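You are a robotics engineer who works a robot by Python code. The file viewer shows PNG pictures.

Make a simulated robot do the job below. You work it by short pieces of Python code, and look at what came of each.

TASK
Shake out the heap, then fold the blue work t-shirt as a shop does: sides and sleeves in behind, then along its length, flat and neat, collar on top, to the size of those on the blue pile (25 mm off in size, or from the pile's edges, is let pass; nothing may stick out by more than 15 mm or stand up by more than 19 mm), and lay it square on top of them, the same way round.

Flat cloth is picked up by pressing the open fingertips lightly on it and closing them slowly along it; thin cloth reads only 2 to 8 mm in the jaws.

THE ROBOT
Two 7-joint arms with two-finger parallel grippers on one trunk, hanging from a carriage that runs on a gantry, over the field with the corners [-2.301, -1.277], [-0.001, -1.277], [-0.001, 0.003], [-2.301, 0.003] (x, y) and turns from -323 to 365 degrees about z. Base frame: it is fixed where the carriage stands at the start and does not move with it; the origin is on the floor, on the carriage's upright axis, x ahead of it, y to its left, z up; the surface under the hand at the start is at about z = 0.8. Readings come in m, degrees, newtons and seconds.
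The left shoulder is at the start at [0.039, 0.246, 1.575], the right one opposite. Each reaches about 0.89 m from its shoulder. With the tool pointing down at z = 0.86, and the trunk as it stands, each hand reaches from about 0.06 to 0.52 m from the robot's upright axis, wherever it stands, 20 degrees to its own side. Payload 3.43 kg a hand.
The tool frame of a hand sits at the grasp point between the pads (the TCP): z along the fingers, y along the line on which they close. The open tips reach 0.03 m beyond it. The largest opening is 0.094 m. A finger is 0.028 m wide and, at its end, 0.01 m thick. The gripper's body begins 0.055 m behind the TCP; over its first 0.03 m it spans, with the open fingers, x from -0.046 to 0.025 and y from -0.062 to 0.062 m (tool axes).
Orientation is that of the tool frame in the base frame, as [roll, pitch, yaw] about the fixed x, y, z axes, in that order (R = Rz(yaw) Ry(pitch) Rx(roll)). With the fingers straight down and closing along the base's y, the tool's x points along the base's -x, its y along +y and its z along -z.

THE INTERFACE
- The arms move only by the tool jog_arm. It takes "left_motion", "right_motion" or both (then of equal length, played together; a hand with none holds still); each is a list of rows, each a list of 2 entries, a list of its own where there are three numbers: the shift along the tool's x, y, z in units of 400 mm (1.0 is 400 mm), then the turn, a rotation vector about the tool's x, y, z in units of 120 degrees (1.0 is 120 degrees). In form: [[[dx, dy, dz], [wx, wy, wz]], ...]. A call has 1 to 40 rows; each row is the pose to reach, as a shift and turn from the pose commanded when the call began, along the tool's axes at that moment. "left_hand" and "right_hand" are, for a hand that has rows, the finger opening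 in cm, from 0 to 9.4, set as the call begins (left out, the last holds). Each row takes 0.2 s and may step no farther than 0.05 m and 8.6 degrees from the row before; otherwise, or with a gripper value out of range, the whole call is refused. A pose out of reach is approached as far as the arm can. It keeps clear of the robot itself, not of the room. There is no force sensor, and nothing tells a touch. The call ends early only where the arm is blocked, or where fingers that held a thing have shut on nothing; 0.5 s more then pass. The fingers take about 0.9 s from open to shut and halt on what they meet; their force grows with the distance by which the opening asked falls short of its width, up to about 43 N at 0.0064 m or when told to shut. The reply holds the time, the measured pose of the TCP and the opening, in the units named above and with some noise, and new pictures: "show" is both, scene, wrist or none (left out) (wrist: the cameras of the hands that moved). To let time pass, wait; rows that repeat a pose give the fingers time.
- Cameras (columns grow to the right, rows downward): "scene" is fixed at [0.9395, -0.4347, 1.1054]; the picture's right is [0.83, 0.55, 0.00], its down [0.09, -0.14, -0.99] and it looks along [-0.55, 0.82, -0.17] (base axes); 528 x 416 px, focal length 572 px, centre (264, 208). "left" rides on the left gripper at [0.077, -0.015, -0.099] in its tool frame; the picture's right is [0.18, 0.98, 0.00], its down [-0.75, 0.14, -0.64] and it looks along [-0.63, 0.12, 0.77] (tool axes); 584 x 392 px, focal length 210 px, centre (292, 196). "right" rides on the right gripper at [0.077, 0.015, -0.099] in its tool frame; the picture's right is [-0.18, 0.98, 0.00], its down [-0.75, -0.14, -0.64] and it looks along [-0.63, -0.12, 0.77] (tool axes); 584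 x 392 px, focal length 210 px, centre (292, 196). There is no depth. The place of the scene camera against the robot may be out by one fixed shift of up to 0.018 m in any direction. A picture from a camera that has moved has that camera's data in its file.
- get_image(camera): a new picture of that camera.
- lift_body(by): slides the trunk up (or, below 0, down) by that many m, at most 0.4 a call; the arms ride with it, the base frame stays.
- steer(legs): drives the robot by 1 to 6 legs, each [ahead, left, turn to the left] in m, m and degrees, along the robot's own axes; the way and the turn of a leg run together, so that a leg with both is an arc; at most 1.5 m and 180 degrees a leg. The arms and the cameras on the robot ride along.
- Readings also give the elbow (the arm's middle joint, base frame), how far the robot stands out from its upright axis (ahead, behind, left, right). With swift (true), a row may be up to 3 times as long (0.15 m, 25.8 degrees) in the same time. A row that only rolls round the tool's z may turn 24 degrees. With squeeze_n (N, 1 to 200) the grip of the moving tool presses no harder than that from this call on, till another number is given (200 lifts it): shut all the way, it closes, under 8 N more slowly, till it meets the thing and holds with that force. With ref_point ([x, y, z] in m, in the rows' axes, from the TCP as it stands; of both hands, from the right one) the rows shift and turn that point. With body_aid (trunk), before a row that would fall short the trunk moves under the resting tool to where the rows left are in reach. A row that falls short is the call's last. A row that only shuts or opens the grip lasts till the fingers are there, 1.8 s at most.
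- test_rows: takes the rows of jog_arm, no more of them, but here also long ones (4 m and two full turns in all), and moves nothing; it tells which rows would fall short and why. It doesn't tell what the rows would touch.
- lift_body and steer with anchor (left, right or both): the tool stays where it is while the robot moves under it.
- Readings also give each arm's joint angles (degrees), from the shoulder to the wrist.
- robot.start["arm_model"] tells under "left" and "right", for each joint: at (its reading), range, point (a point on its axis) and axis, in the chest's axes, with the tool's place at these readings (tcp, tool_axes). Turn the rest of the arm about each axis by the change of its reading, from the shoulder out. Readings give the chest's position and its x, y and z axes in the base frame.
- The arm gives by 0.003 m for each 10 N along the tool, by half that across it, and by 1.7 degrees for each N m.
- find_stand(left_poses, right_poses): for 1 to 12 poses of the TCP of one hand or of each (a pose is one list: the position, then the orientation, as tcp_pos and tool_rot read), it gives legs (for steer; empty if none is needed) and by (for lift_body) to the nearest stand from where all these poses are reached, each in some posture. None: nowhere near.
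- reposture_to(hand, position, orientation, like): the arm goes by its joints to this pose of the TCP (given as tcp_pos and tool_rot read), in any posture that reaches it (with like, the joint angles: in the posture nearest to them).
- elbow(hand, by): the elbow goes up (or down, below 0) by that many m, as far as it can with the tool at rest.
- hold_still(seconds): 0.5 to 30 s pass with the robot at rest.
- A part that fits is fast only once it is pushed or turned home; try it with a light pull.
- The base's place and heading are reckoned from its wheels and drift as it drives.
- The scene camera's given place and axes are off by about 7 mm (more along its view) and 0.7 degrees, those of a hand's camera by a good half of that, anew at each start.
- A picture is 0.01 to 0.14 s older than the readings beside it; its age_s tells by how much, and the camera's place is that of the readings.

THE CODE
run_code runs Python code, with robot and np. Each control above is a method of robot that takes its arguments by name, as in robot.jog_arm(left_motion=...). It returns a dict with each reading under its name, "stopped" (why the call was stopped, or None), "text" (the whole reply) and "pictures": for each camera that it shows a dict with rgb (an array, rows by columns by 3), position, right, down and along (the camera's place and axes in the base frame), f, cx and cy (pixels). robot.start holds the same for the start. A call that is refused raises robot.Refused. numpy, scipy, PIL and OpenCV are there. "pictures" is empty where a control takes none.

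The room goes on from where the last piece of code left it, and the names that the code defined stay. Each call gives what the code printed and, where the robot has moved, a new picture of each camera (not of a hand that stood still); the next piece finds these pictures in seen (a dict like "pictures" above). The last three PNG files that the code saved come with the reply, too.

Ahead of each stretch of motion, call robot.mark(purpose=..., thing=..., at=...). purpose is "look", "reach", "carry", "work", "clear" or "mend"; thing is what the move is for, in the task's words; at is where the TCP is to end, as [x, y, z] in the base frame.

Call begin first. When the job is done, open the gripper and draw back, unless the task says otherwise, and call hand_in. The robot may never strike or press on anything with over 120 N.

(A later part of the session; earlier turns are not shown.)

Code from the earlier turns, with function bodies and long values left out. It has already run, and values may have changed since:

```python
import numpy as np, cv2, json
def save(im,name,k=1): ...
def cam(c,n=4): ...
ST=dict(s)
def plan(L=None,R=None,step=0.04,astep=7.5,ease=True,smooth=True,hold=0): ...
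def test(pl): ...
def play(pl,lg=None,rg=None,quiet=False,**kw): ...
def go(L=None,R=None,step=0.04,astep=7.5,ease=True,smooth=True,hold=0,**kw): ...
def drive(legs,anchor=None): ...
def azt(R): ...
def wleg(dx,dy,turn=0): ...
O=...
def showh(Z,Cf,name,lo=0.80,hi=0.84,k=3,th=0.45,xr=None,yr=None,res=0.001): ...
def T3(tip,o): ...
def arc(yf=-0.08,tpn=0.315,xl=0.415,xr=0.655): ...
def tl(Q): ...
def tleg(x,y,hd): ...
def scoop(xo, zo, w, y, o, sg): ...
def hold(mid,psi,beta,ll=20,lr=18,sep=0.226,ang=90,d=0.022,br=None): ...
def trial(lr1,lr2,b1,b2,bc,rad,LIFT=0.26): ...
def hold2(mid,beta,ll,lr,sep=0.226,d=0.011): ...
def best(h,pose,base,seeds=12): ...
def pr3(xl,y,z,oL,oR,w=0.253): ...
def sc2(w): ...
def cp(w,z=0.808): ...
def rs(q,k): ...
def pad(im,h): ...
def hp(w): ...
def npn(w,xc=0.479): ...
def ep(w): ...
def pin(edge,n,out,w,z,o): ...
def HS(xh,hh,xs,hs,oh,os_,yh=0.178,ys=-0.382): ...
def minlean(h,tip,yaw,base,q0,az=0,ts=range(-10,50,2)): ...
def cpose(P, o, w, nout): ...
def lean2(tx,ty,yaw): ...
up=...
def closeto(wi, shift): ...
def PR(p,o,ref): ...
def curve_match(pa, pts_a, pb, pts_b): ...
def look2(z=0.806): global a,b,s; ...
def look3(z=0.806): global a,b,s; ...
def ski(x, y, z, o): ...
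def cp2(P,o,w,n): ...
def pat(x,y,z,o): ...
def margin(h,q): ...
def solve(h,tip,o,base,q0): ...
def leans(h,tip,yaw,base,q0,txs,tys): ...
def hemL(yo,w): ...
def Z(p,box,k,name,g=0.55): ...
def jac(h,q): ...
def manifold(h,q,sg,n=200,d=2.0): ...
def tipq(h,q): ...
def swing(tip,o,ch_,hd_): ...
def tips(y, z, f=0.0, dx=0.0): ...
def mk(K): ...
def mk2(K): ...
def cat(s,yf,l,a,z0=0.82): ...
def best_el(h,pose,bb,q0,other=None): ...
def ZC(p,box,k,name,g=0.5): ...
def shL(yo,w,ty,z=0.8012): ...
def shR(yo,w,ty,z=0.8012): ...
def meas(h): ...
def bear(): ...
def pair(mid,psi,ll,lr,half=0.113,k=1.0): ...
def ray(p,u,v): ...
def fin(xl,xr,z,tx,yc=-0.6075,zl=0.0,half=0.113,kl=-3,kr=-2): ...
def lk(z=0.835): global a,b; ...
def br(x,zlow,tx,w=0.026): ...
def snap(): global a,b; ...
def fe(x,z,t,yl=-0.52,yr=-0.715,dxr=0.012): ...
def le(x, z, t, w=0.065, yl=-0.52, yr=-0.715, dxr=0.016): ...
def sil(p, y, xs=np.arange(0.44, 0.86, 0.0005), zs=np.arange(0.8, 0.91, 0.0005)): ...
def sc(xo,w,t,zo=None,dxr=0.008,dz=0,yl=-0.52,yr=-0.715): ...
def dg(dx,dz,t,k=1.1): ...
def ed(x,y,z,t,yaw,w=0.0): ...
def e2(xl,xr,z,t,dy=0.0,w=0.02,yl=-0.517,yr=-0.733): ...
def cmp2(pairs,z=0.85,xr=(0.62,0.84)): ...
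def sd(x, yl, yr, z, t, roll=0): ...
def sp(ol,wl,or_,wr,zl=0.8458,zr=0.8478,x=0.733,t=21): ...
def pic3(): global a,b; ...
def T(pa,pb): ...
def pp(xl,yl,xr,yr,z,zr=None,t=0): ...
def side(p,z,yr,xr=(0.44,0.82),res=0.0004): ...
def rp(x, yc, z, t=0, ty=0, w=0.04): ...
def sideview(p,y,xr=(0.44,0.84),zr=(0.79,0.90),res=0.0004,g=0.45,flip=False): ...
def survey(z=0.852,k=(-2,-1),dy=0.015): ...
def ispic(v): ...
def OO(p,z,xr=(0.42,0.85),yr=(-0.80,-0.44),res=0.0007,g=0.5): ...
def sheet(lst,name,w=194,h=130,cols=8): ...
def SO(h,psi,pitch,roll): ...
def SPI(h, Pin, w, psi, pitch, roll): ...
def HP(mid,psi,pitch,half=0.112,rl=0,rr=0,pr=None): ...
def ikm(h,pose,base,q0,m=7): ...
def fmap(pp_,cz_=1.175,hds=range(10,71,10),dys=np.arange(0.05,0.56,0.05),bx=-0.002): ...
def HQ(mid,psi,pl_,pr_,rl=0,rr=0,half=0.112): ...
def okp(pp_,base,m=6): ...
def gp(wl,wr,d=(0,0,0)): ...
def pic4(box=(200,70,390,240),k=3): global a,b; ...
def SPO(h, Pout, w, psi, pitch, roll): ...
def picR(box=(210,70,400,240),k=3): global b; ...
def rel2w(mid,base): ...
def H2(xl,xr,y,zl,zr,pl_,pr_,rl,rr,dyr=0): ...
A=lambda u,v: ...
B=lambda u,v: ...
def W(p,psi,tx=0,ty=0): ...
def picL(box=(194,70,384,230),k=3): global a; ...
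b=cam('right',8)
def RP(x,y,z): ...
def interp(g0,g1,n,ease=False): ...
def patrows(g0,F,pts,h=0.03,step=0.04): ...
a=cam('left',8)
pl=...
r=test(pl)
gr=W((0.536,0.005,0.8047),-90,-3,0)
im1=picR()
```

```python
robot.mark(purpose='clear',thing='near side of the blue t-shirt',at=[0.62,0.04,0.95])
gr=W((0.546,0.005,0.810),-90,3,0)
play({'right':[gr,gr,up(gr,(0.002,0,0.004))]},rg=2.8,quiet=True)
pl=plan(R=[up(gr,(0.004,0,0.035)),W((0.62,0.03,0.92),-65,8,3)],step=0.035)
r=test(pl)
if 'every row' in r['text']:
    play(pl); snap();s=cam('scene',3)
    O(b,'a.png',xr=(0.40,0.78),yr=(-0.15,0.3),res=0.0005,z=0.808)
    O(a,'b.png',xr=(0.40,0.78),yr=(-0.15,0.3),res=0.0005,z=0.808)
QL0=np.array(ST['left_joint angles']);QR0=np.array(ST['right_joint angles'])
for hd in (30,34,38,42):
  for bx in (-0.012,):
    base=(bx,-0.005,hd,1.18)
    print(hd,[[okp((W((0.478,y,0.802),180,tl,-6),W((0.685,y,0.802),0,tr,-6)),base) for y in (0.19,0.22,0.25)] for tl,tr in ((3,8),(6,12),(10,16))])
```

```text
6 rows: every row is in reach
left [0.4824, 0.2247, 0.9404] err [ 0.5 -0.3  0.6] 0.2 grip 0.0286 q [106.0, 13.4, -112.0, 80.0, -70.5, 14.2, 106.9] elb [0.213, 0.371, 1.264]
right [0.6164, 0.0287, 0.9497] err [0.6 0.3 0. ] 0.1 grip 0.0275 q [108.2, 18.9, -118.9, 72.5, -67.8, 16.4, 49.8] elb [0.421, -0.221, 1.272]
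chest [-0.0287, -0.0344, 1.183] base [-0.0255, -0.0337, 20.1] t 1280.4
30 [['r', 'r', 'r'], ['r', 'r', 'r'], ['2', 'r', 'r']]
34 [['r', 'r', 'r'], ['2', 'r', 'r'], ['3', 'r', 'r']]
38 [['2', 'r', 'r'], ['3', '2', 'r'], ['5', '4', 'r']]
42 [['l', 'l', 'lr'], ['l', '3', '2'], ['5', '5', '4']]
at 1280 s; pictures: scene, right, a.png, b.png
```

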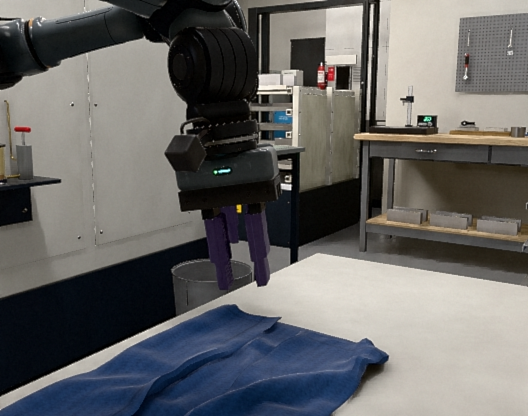

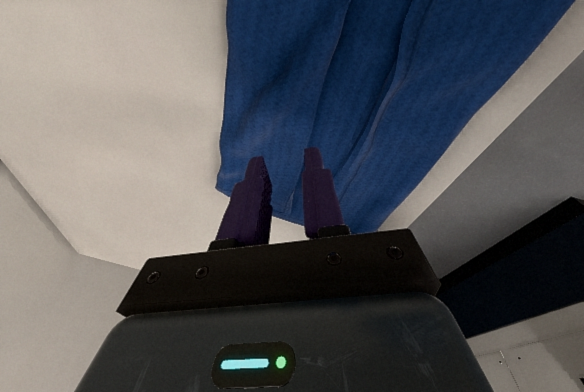

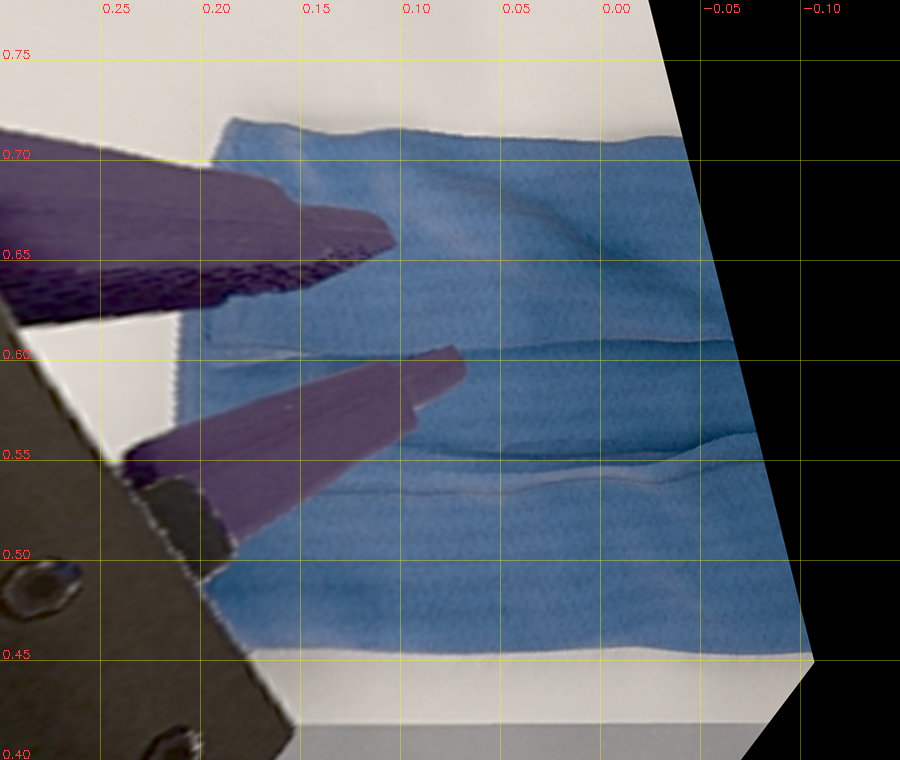

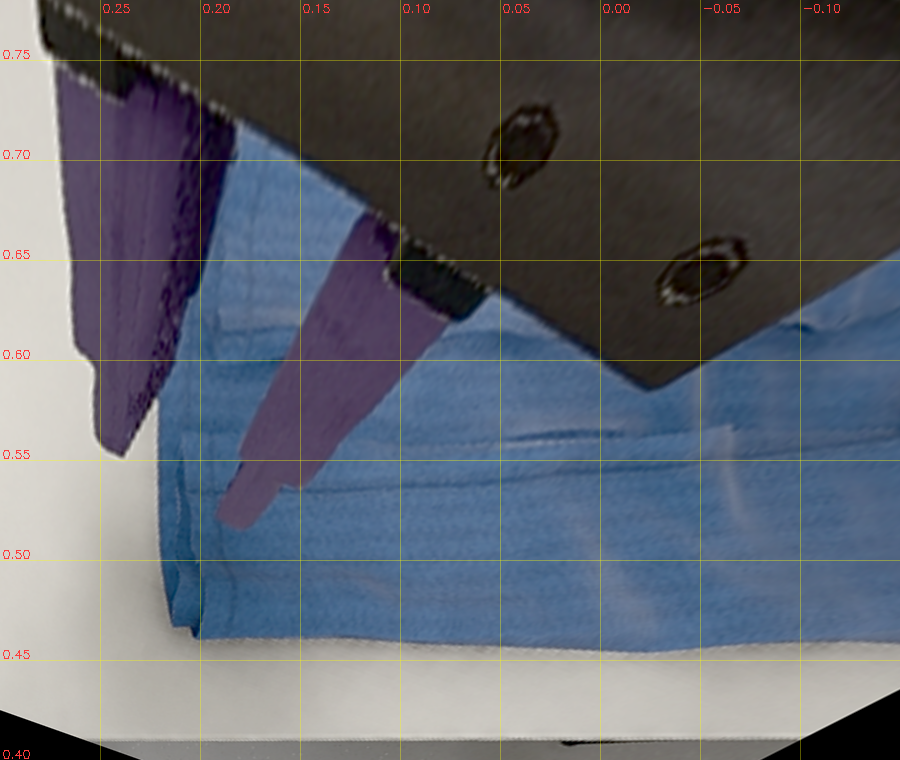

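```python
def HP(y,z,tl,tr,ty,xl=0.478,xr=0.686,yr=None,tyr=None): return W((xl,y,z),180,tl,ty),W((xr,y if yr is None else yr,z),0,tr,ty if tyr is None else tyr)
import time
t0=time.time()
for hd in (32,36,40):
    base=(-0.012,-0.005,hd,1.18)
    print('hd',hd)
    for tl,tr in ((8,14),(13,18),(18,22)):
        print(' ',tl,tr,'pinch',[okp(HP(y,0.803,tl,tr,-4),base) for y in (0.175,0.22)],'up',[okp(HP(y,0.93,tl,tr,ty),base) for y,ty in ((0.16,0),(0.2,10))],'down',[okp(HP(y,0.81,tl,tr,ty),base) for y,ty in ((0.09,8),(0.09,20),(0.14,8),(0.14,20))])
print(time.time()-t0)
```

```text
hd 32
  8 14 pinch ['3', 'r'] up ['4', '4'] down ['l', 'l', '5', 'l']
  13 18 pinch ['5', '3'] up ['5', '5'] down ['l', 'l', '6', 'l']
  18 22 pinch ['6', '5'] up ['5', '6'] down ['7', 'l', '7', 'l']
hd 36
  8 14 pinch ['4', '3'] up ['4', '5'] down ['l', 'l', 'l', 'l']
  13 18 pinch ['5', '4'] up ['5', '6'] down ['l', 'l', 'l', 'l']
  18 22 pinch ['6', '6'] up ['6', '6'] down ['l', 'l', '7', 'l']
hd 40
  8 14 pinch ['5', '4'] up ['l', 'l'] down ['l', 'l', 'l', 'l']
  13 18 pinch ['6', '5'] up ['6', '6'] down ['l', 'l', 'l', 'l']
  18 22 pinch ['7', '6'] up ['6', '7'] down ['l', 'l', 'l', 'l']
7.634434223175049
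at 1280 s; pictures: none, as the robot has not moved
```

```python
robot.mark(purpose='reach',thing='hem of the blue t-shirt',at=[0.478,0.195,0.89])
r=drive([tleg(-0.010,-0.004,35)],anchor='both')
gl,gr=HP(0.195,0.862,8,14,-4,xl=0.48,xr=0.678,yr=0.19)
pl=plan(L=[up(gl,(0,0.01,0.025)),gl],R=[W((0.68,0.14,0.91),-25,13,-2),gr],step=0.035)
r=test(pl)
if 'every row' in r['text']:
    play(pl,lg=5.2,rg=5.6,squeeze_n=20); snap();s=cam('scene',3)
    O(b,'a.png',xr=(0.58,0.78),yr=(0.08,0.3),res=0.0003,z=0.806)
    O(a,'b.png',xr=(0.40,0.60),yr=(0.08,0.3),res=0.0003,z=0.806);save(pic4((170,40,420,240),2),'c.png')
```

```text
left [0.483, 0.2219, 0.9397] err [0. 0. 0.] 0.0 grip 0.0286 q [104.6, -9.9, -111.0, 64.2, -70.2, 19.1, 101.2] elb [0.192, 0.332, 1.256]
right [0.616, 0.0251, 0.9497] err [0. 0. 0.] 0.0 grip 0.0275 q [116.1, 48.9, -122.8, 98.7, -70.9, 7.2, 57.7] elb [0.481, -0.251, 1.276]
chest [-0.0131, -0.0054, 1.184] base [-0.0145, -0.0033, 34.9] t 1283.2
10 rows: every row is in reach
left [0.4758, 0.197, 0.8919] err [-0.  -0.1  0.3] 0.1 grip 0.0526 q [95.1, -6.7, -104.1, 67.3, -69.6, 8.0, 131.0] elb [0.192, 0.352, 1.206]
right [0.6706, 0.1918, 0.8912] err [-0.2 -0.2  0.2] 0.0 grip 0.0557 q [101.1, 10.8, -129.2, 53.5, -66.6, 15.8, -10.1] elb [0.458, -0.026, 1.23]
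chest [-0.013, -0.0054, 1.1844] base [-0.0145, -0.0033, 34.9] t 1285.7
at 1286 s; pictures: scene, right, left, a.png, b.png, c.png
```

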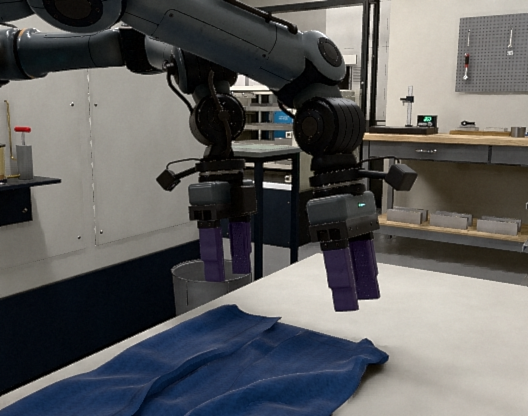

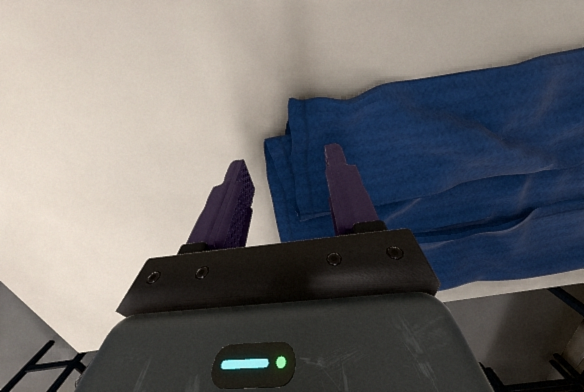

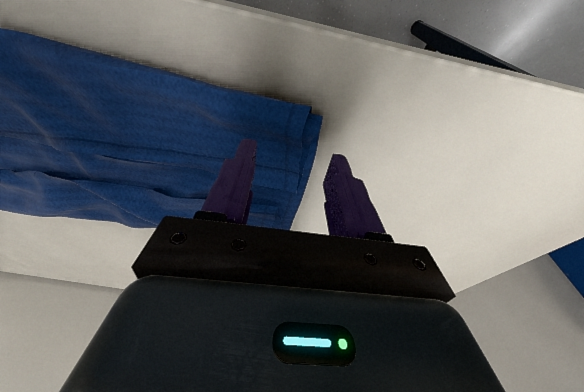

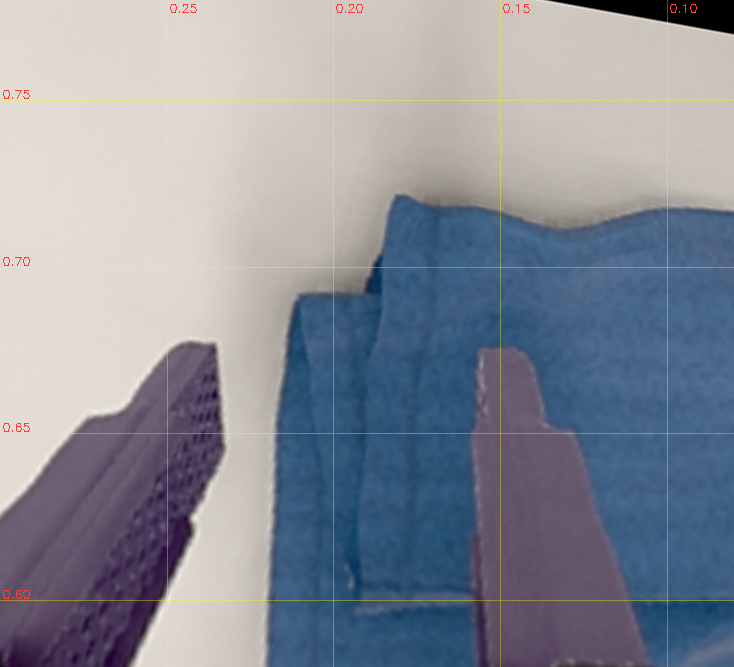

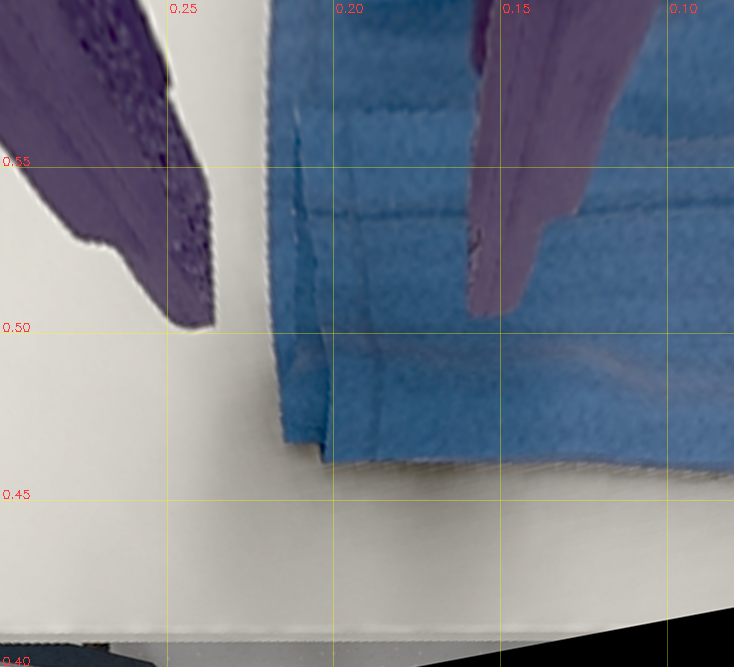

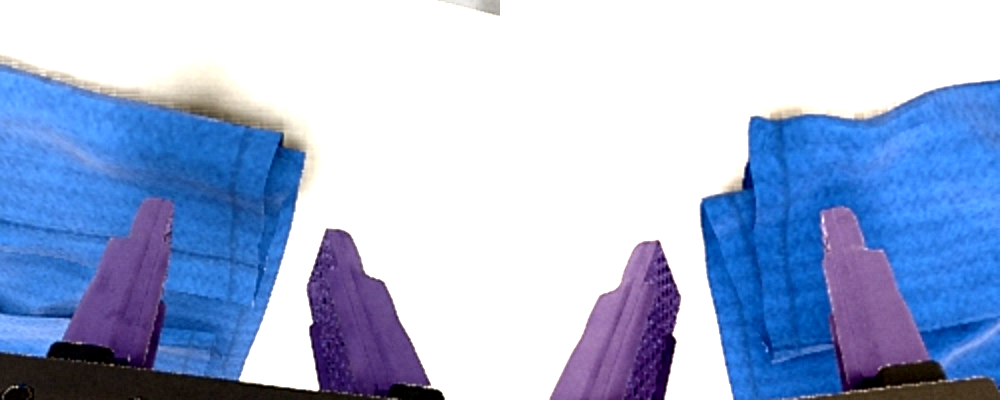

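```python
nH=np.array([0,1.,0])
def hL(yo,w,ty,z=0.8009): return cp2((0.483,yo,z),lean2(6,-ty,0),w,nH)
def hR(yo,w,ty,z=0.8007): return cp2((0.686,yo,z),lean2(12,-ty,180),w,nH)
gl=hL(0.224,0.043,6);gr=hR(0.220,0.054,5)
robot.mark(purpose='reach',thing='hem of the blue t-shirt',at=list(gl[0]))
pl=plan(L=[up(gl,(0,0,0.015)),gl],R=[up(gr,(0,0,0.015)),gr],step=0.02)
r=test(pl)
if 'every row' in r['text']:
    play(pl,lg=4.3,rg=5.4);bear();save(pic4((190,60,400,240),3),'c.png')
```

```text
4 rows: every row is in reach
left [0.4798, 0.2059, 0.8346] err [0.  0.2 0.3] 0.2 grip 0.0444 q [89.2, -8.3, -107.6, 59.9, -65.7, 9.3, 126.0] elb [0.196, 0.3441, 1.17]
right [0.6795, 0.1961, 0.8357] err [-0.   0.4  0.6] 0.1 grip 0.0557 q [91.6, 4.8, -130.3, 37.0, -66.0, 19.3, -16.8] elb [0.442, 0.006, 1.174]
chest [-0.0128, -0.0054, 1.1843] base [-0.0145, -0.0033, 34.9] t 1287.0
left rot err [ 0.   -0.23  0.09] tips [array([0.483, 0.181, 0.807]), array([0.483, 0.225, 0.803])]
right rot err [-0.1   0.05  0.06] tips [array([0.686, 0.221, 0.804]), array([0.685, 0.166, 0.809])]
at 1287 s; pictures: scene, right, left, c.png
```

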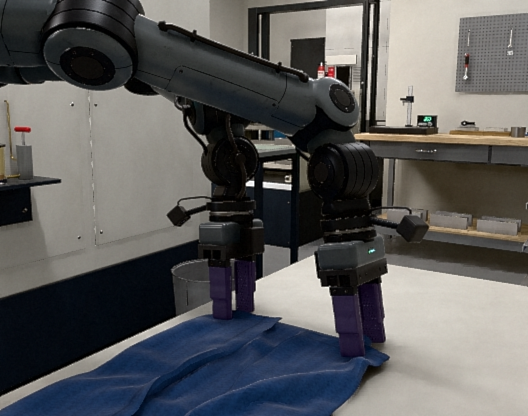

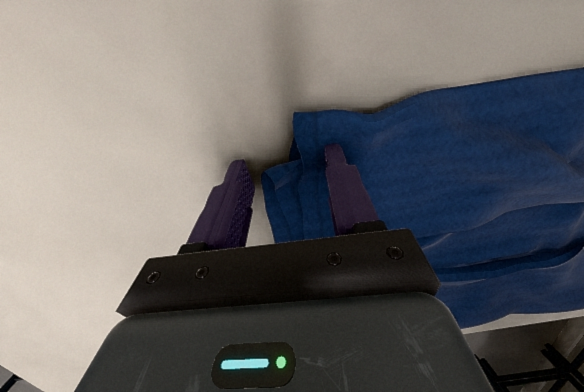

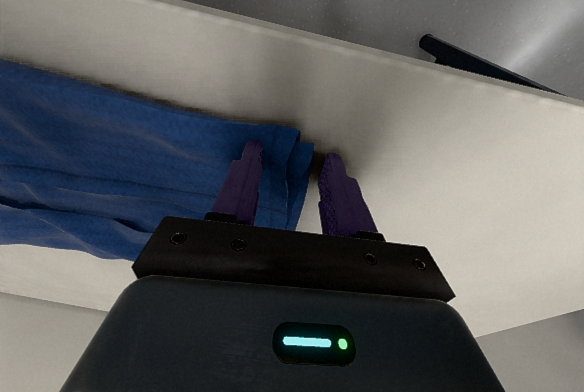

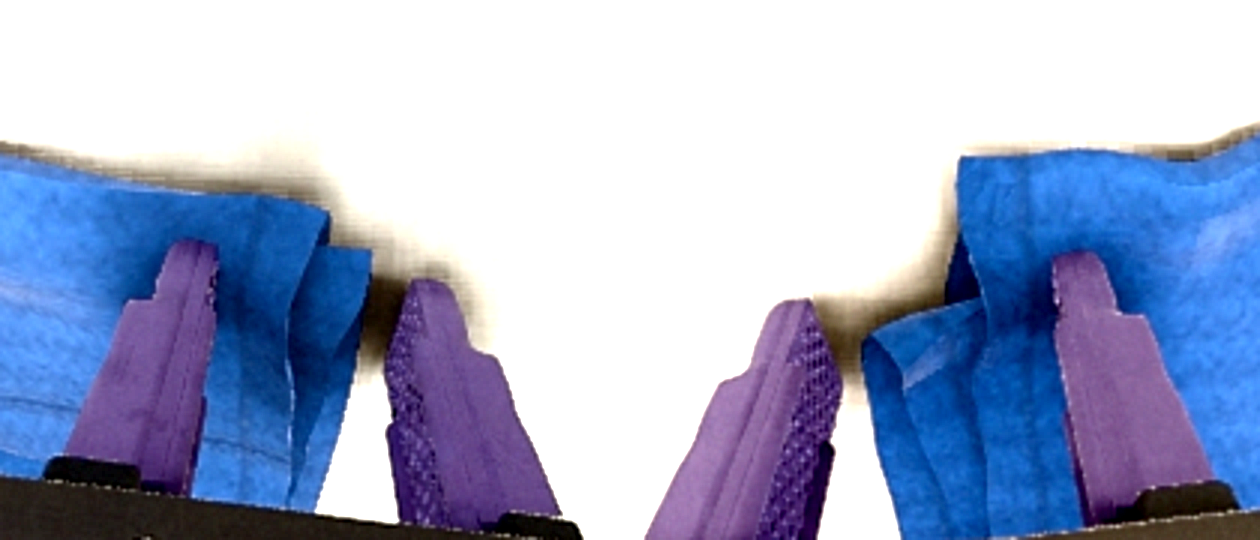

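```python
robot.mark(purpose='work',thing='hem of the blue t-shirt, pinched',at=[0.48,0.187,0.833])
gl=hL(0.182+0.026,0.026,9,0.8004);gr=hR(0.167+0.032,0.032,7.5,0.8002)
play({'left':[gl],'right':[gr]},lg=2.6,rg=3.2,quiet=True);bear();im1=pic4((190,60,400,240),3)
gl=hL(0.183+0.015,0.015,13,0.8004);gr=hR(0.168+0.016,0.016,11,0.8002)
play({'left':[gl],'right':[gr]},lg=1.5,rg=1.6);bear();im2=pic4((190,60,400,240),3)
save(np.vstack([im1,im2]),'c.png')
```

```text
left rot err [ 0.3  -0.17 -0.14] tips [array([0.484, 0.183, 0.807]), array([0.484, 0.208, 0.803])]
right rot err [-0.2  -0.    0.08] tips [array([0.686, 0.198, 0.804]), array([0.686, 0.167, 0.808])]
left [0.4807, 0.1997, 0.8344] err [0.8 2.3 1.8] 0.3 grip 0.0143 q [87.4, -6.1, -105.2, 59.5, -63.8, 12.8, 123.7] elb [0.19, 0.355, 1.161]
right [0.6799, 0.1833, 0.8351] err [0.2 1.6 1.7] 0.1 grip 0.0169 q [89.2, -0.9, -137.4, 27.8, -70.3, 25.5, -20.2] elb [0.423, 0.03, 1.157]
chest [-0.0125, -0.0046, 1.1842] base [-0.0145, -0.0033, 34.9] t 1289.9
left rot err [ 0.3  -0.05  0.16] tips [array([0.484, 0.186, 0.807]), array([0.484, 0.2  , 0.804])]
right rot err [-0.1  -0.02  0.04] tips [array([0.686, 0.186, 0.805]), array([0.686, 0.169, 0.808])]
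at 1290 s; pictures: scene, right, left, c.png
```

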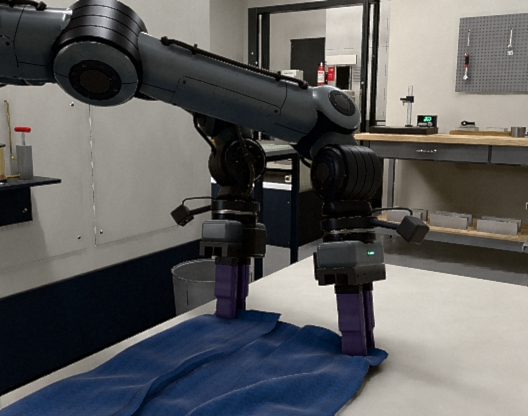

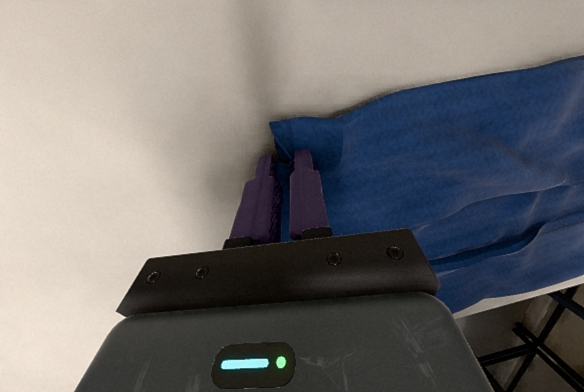

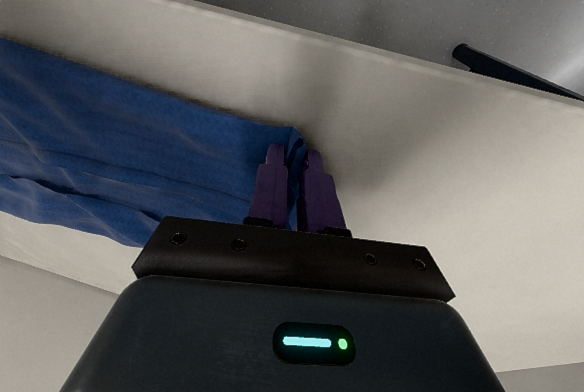

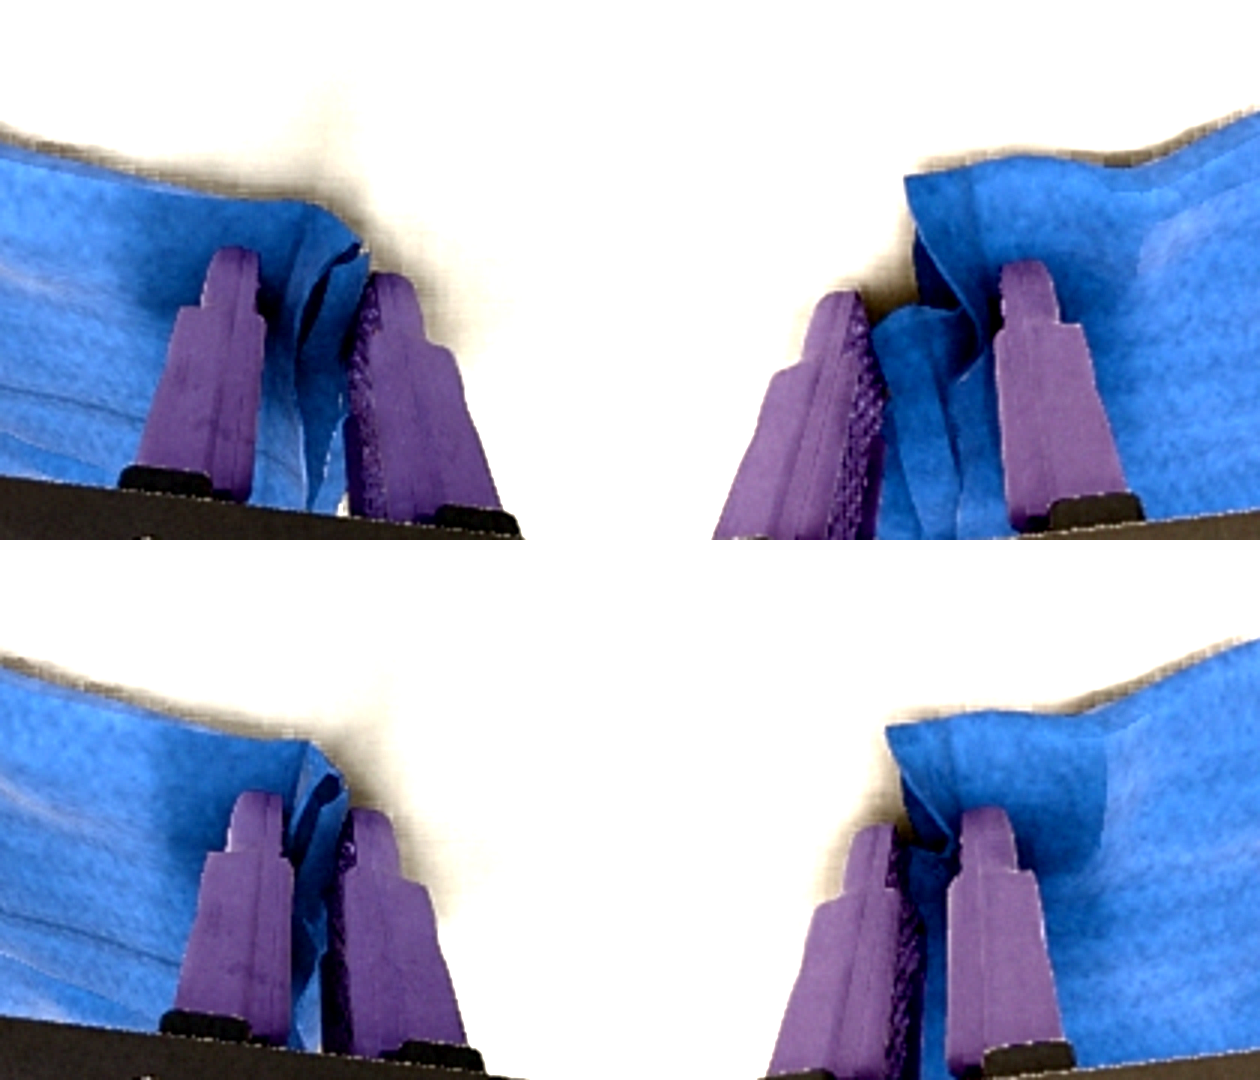

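```python
gl=hL(0.186+0.006,0.006,13,0.8015);gr=hR(0.171+0.007,0.007,10,0.8012)
play({'left':[gl],'right':[gr]},lg=0,rg=0,squeeze_n=25);bear();im1=pic4((190,60,400,240),3)
save(im1,'c.png')
```

```text
left [0.4817, 0.1956, 0.8347] err [ 1.8 -0.2  2. ] 0.3 grip 0.0048 q [87.3, -6.2, -104.9, 59.5, -63.6, 12.7, 123.8] elb [0.19, 0.355, 1.16]
right [0.681, 0.18, 0.8359] err [1.2 0.3 2.3] 0.1 grip 0.0046 q [90.6, 2.2, -133.7, 32.5, -69.8, 21.7, -19.4] elb [0.434, 0.018, 1.166]
chest [-0.0123, -0.0051, 1.1842] base [-0.0145, -0.0033, 34.9] t 1291.7
left rot err [-0.2  -0.26  0.01] tips [array([0.485, 0.186, 0.806]), array([0.485, 0.191, 0.805])]
right rot err [ 0.1   0.02 -0.02] tips [array([0.687, 0.177, 0.807]), array([0.687, 0.173, 0.807])]
at 1292 s; pictures: scene, right, left, c.png
```

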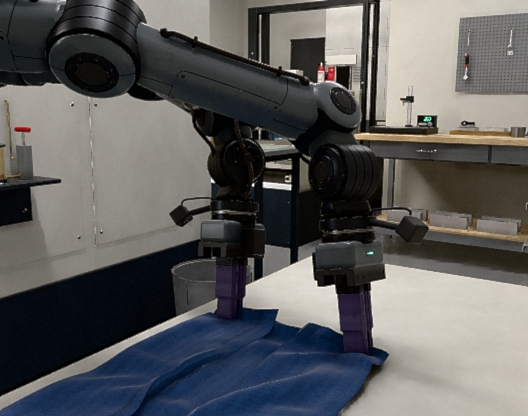

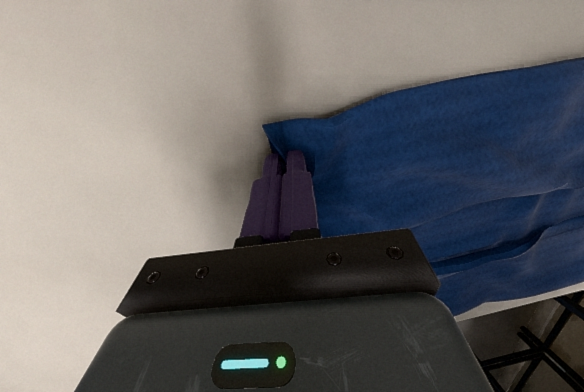

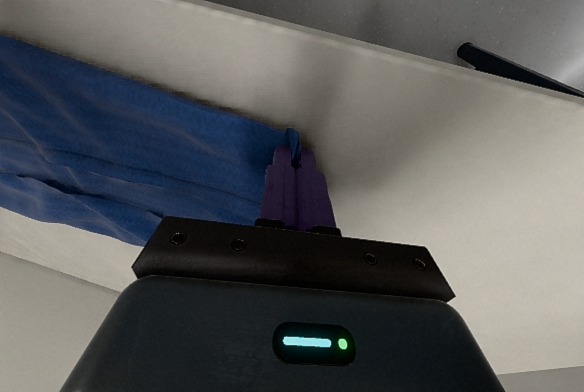

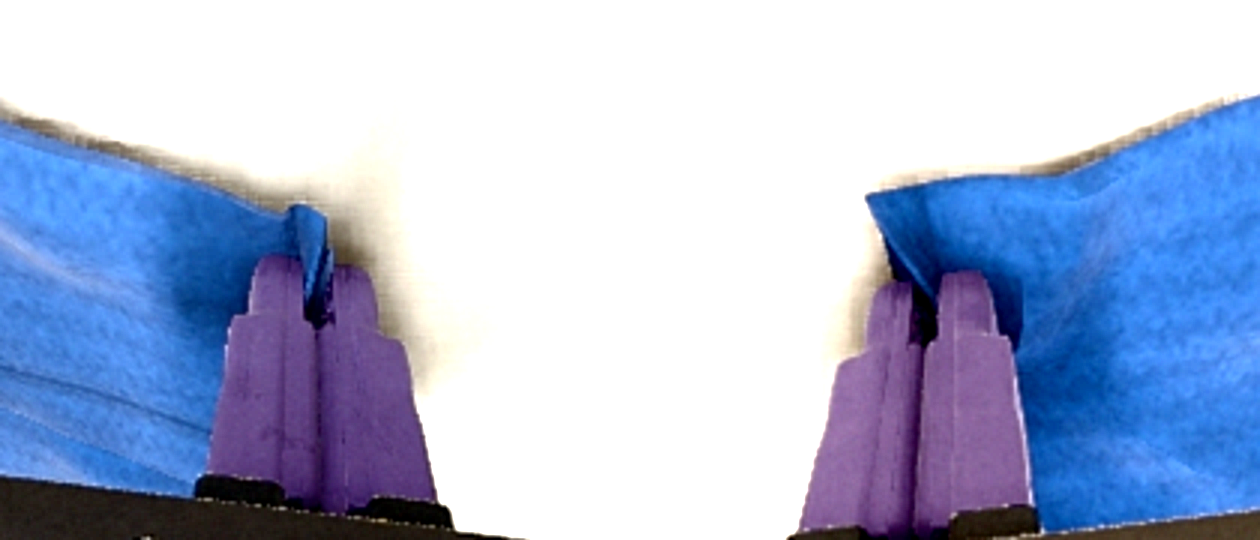

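```python
robot.mark(purpose='work',thing='blue t-shirt, folded along its length',at=[0.48,0.21,0.95])
def HH(y,z,tl,tr,ty,xl=0.484,xr=0.687,d=0.013): return W((xl,y,z),180,tl,ty),W((xr,y-d,z),0,tr,ty)
K=[HH(0.192,0.815,7,14,-6),HH(0.222,0.84,10,17,0),HH(0.215,0.915,12,18,3)]
pl=plan(L=[k[0] for k in K],R=[k[1] for k in K],step=0.02)
r=test(pl)
if 'every row' in r['text']:
    play(pl);snap();s=cam('scene',3)
    Z(a,(0,0,584,300),2,'a.png');Z(b,(0,0,584,300),2,'b.png');Z(s,(0,150,528,416),2,'c.png')
```

```text
8 rows: every row is in reach
left [0.4776, 0.2137, 0.9446] err [-0.2  0.2  0.3] 0.2 grip 0.0048 q [103.9, -6.0, -106.4, 73.8, -70.1, 7.4, 136.6] elb [0.184, 0.353, 1.256]
right [0.6777, 0.2002, 0.9436] err [-0.  -0.3  0.1] 0.4 grip 0.0044 q [104.7, 18.0, -120.1, 61.5, -67.7, 7.3, -10.4] elb [0.471, -0.064, 1.254]
chest [-0.013, -0.0054, 1.185] base [-0.0145, -0.0033, 34.9] t 1294.0
at 1294 s; pictures: scene, right, left, a.png, b.png, c.png
```

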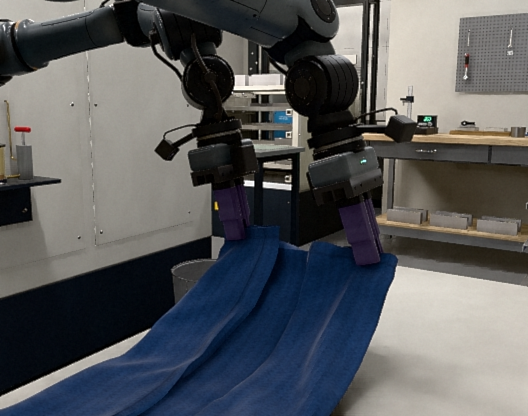

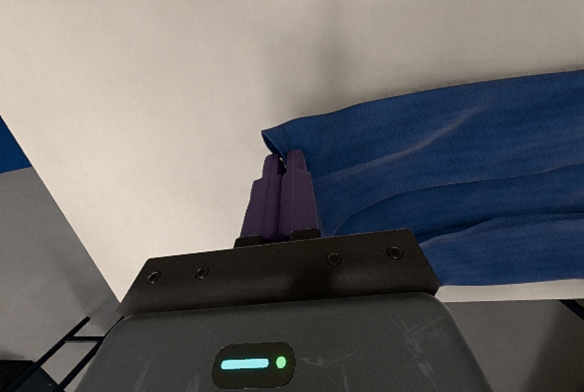

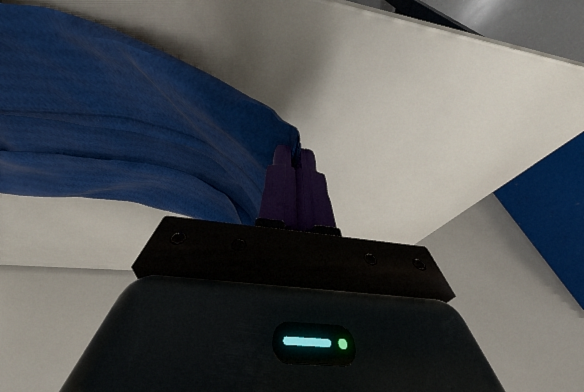

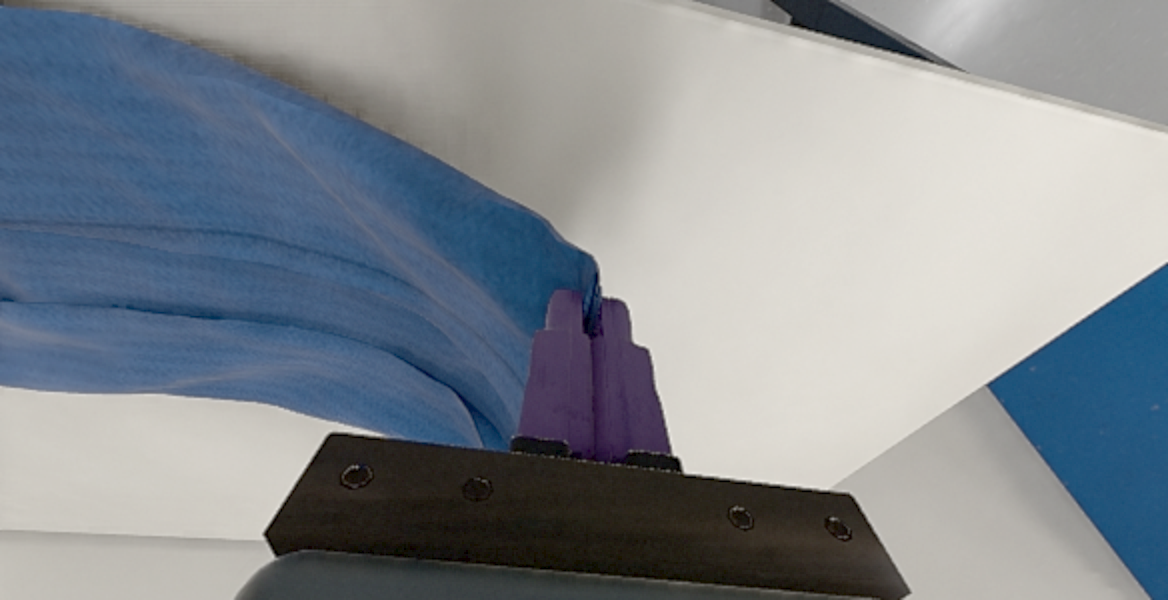

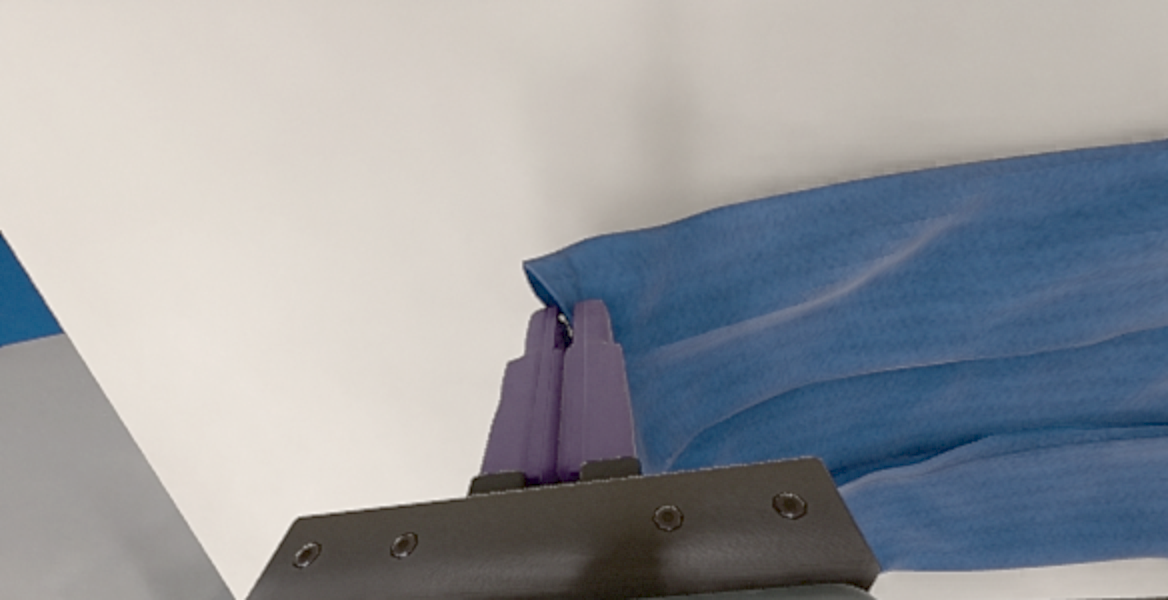

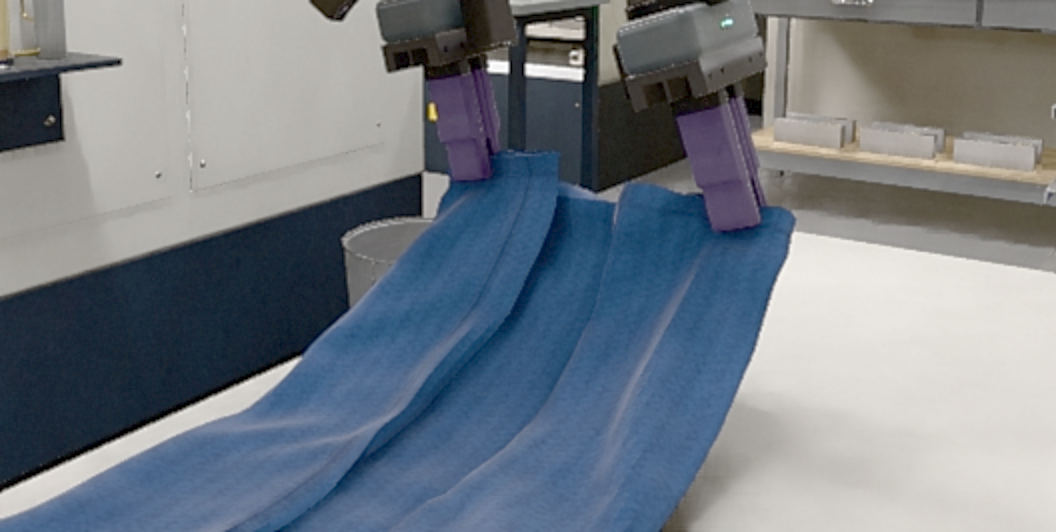

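```python
robot.mark(purpose='work',thing='blue t-shirt, folded along its length',at=[0.48,-0.22,1.0])
K=[HH(0.195,0.968,13,18,4)]
pl=plan(L=[k[0] for k in K],R=[k[1] for k in K],step=0.025)
r=test(pl)
if 'every row' in r['text']:
    play(pl,quiet=True)
    r=drive([wleg(0.0,-0.42)])
    snap();s=cam('scene',3)
    Z(a,(0,0,584,300),2,'a.png');Z(b,(0,0,584,300),2,'b.png');Z(s,(0,150,528,416),2,'c.png')
```

```text
4 rows: every row is in reach
left [0.4734, -0.2289, 0.9975] err [0. 0. 0.] 0.0 grip 0.0048 q [111.2, -8.2, -105.8, 74.7, -71.4, 13.0, 140.0] elb [0.176, -0.087, 1.295]
right [0.6741, -0.2428, 0.9967] err [0. 0. 0.] 0.0 grip 0.0046 q [110.4, 22.6, -118.1, 66.9, -71.5, 8.4, -11.0] elb [0.468, -0.516, 1.283]
chest [-0.0179, -0.4248, 1.1836] base [-0.0155, -0.4289, 34.6] t 1298.7
at 1299 s; pictures: scene, right, left, a.png, b.png, c.png
```

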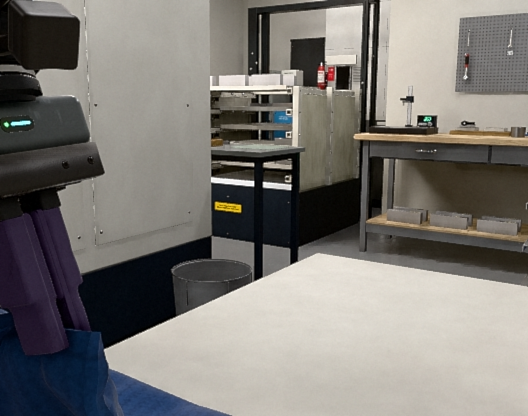

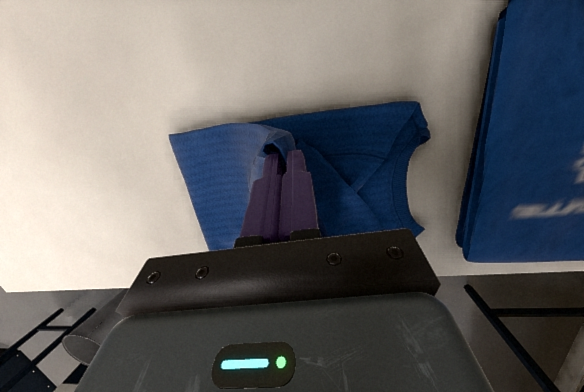

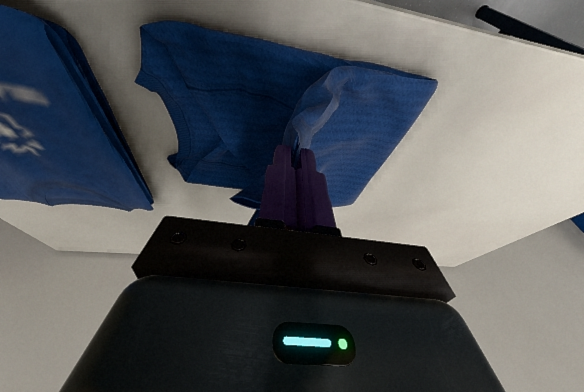

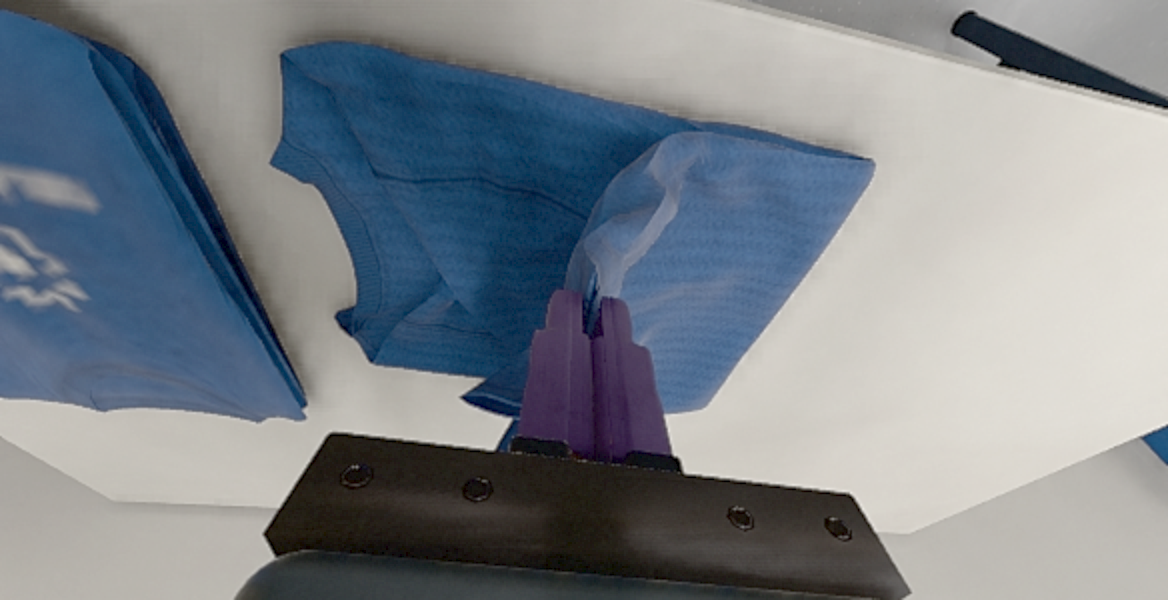

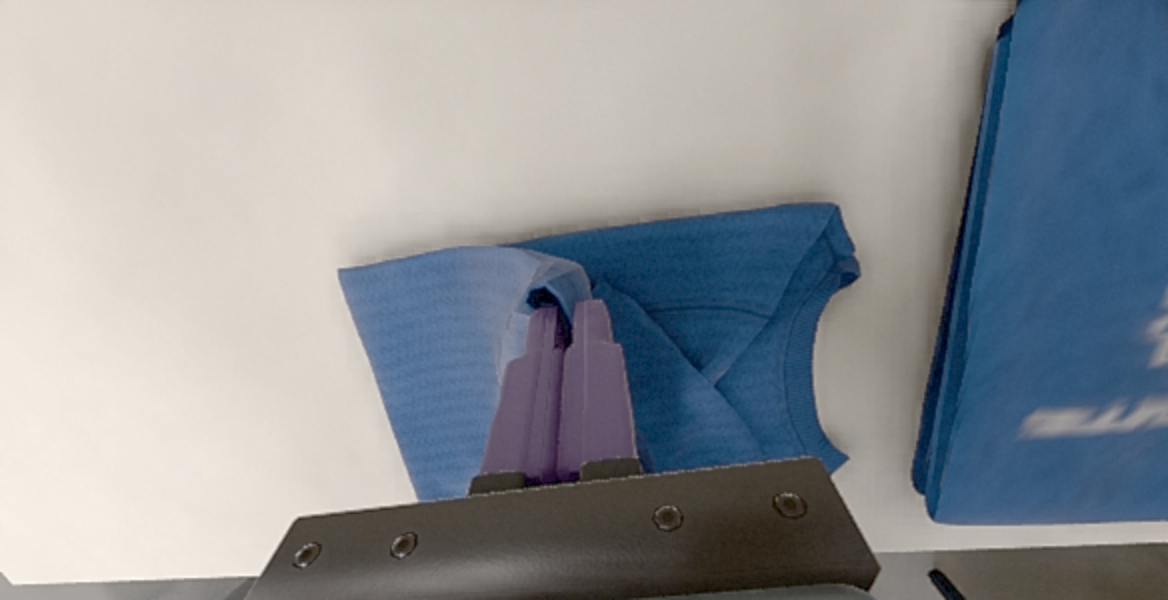

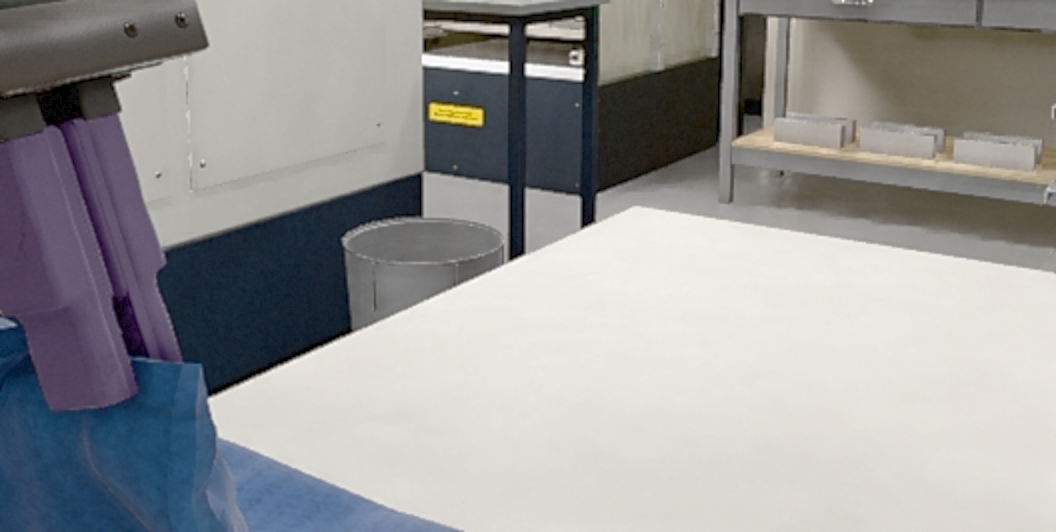

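```python
O(b,'a.png',xr=(0.40,0.78),yr=(-0.50,0.02),res=0.0005,z=0.81)
O(a,'b.png',xr=(0.40,0.78),yr=(-0.50,0.02),res=0.0005,z=0.81)
ZC(a,(220,40,370,170),6,'c.png')
```

```text
at 1299 s; pictures: a.png, b.png, c.png
```

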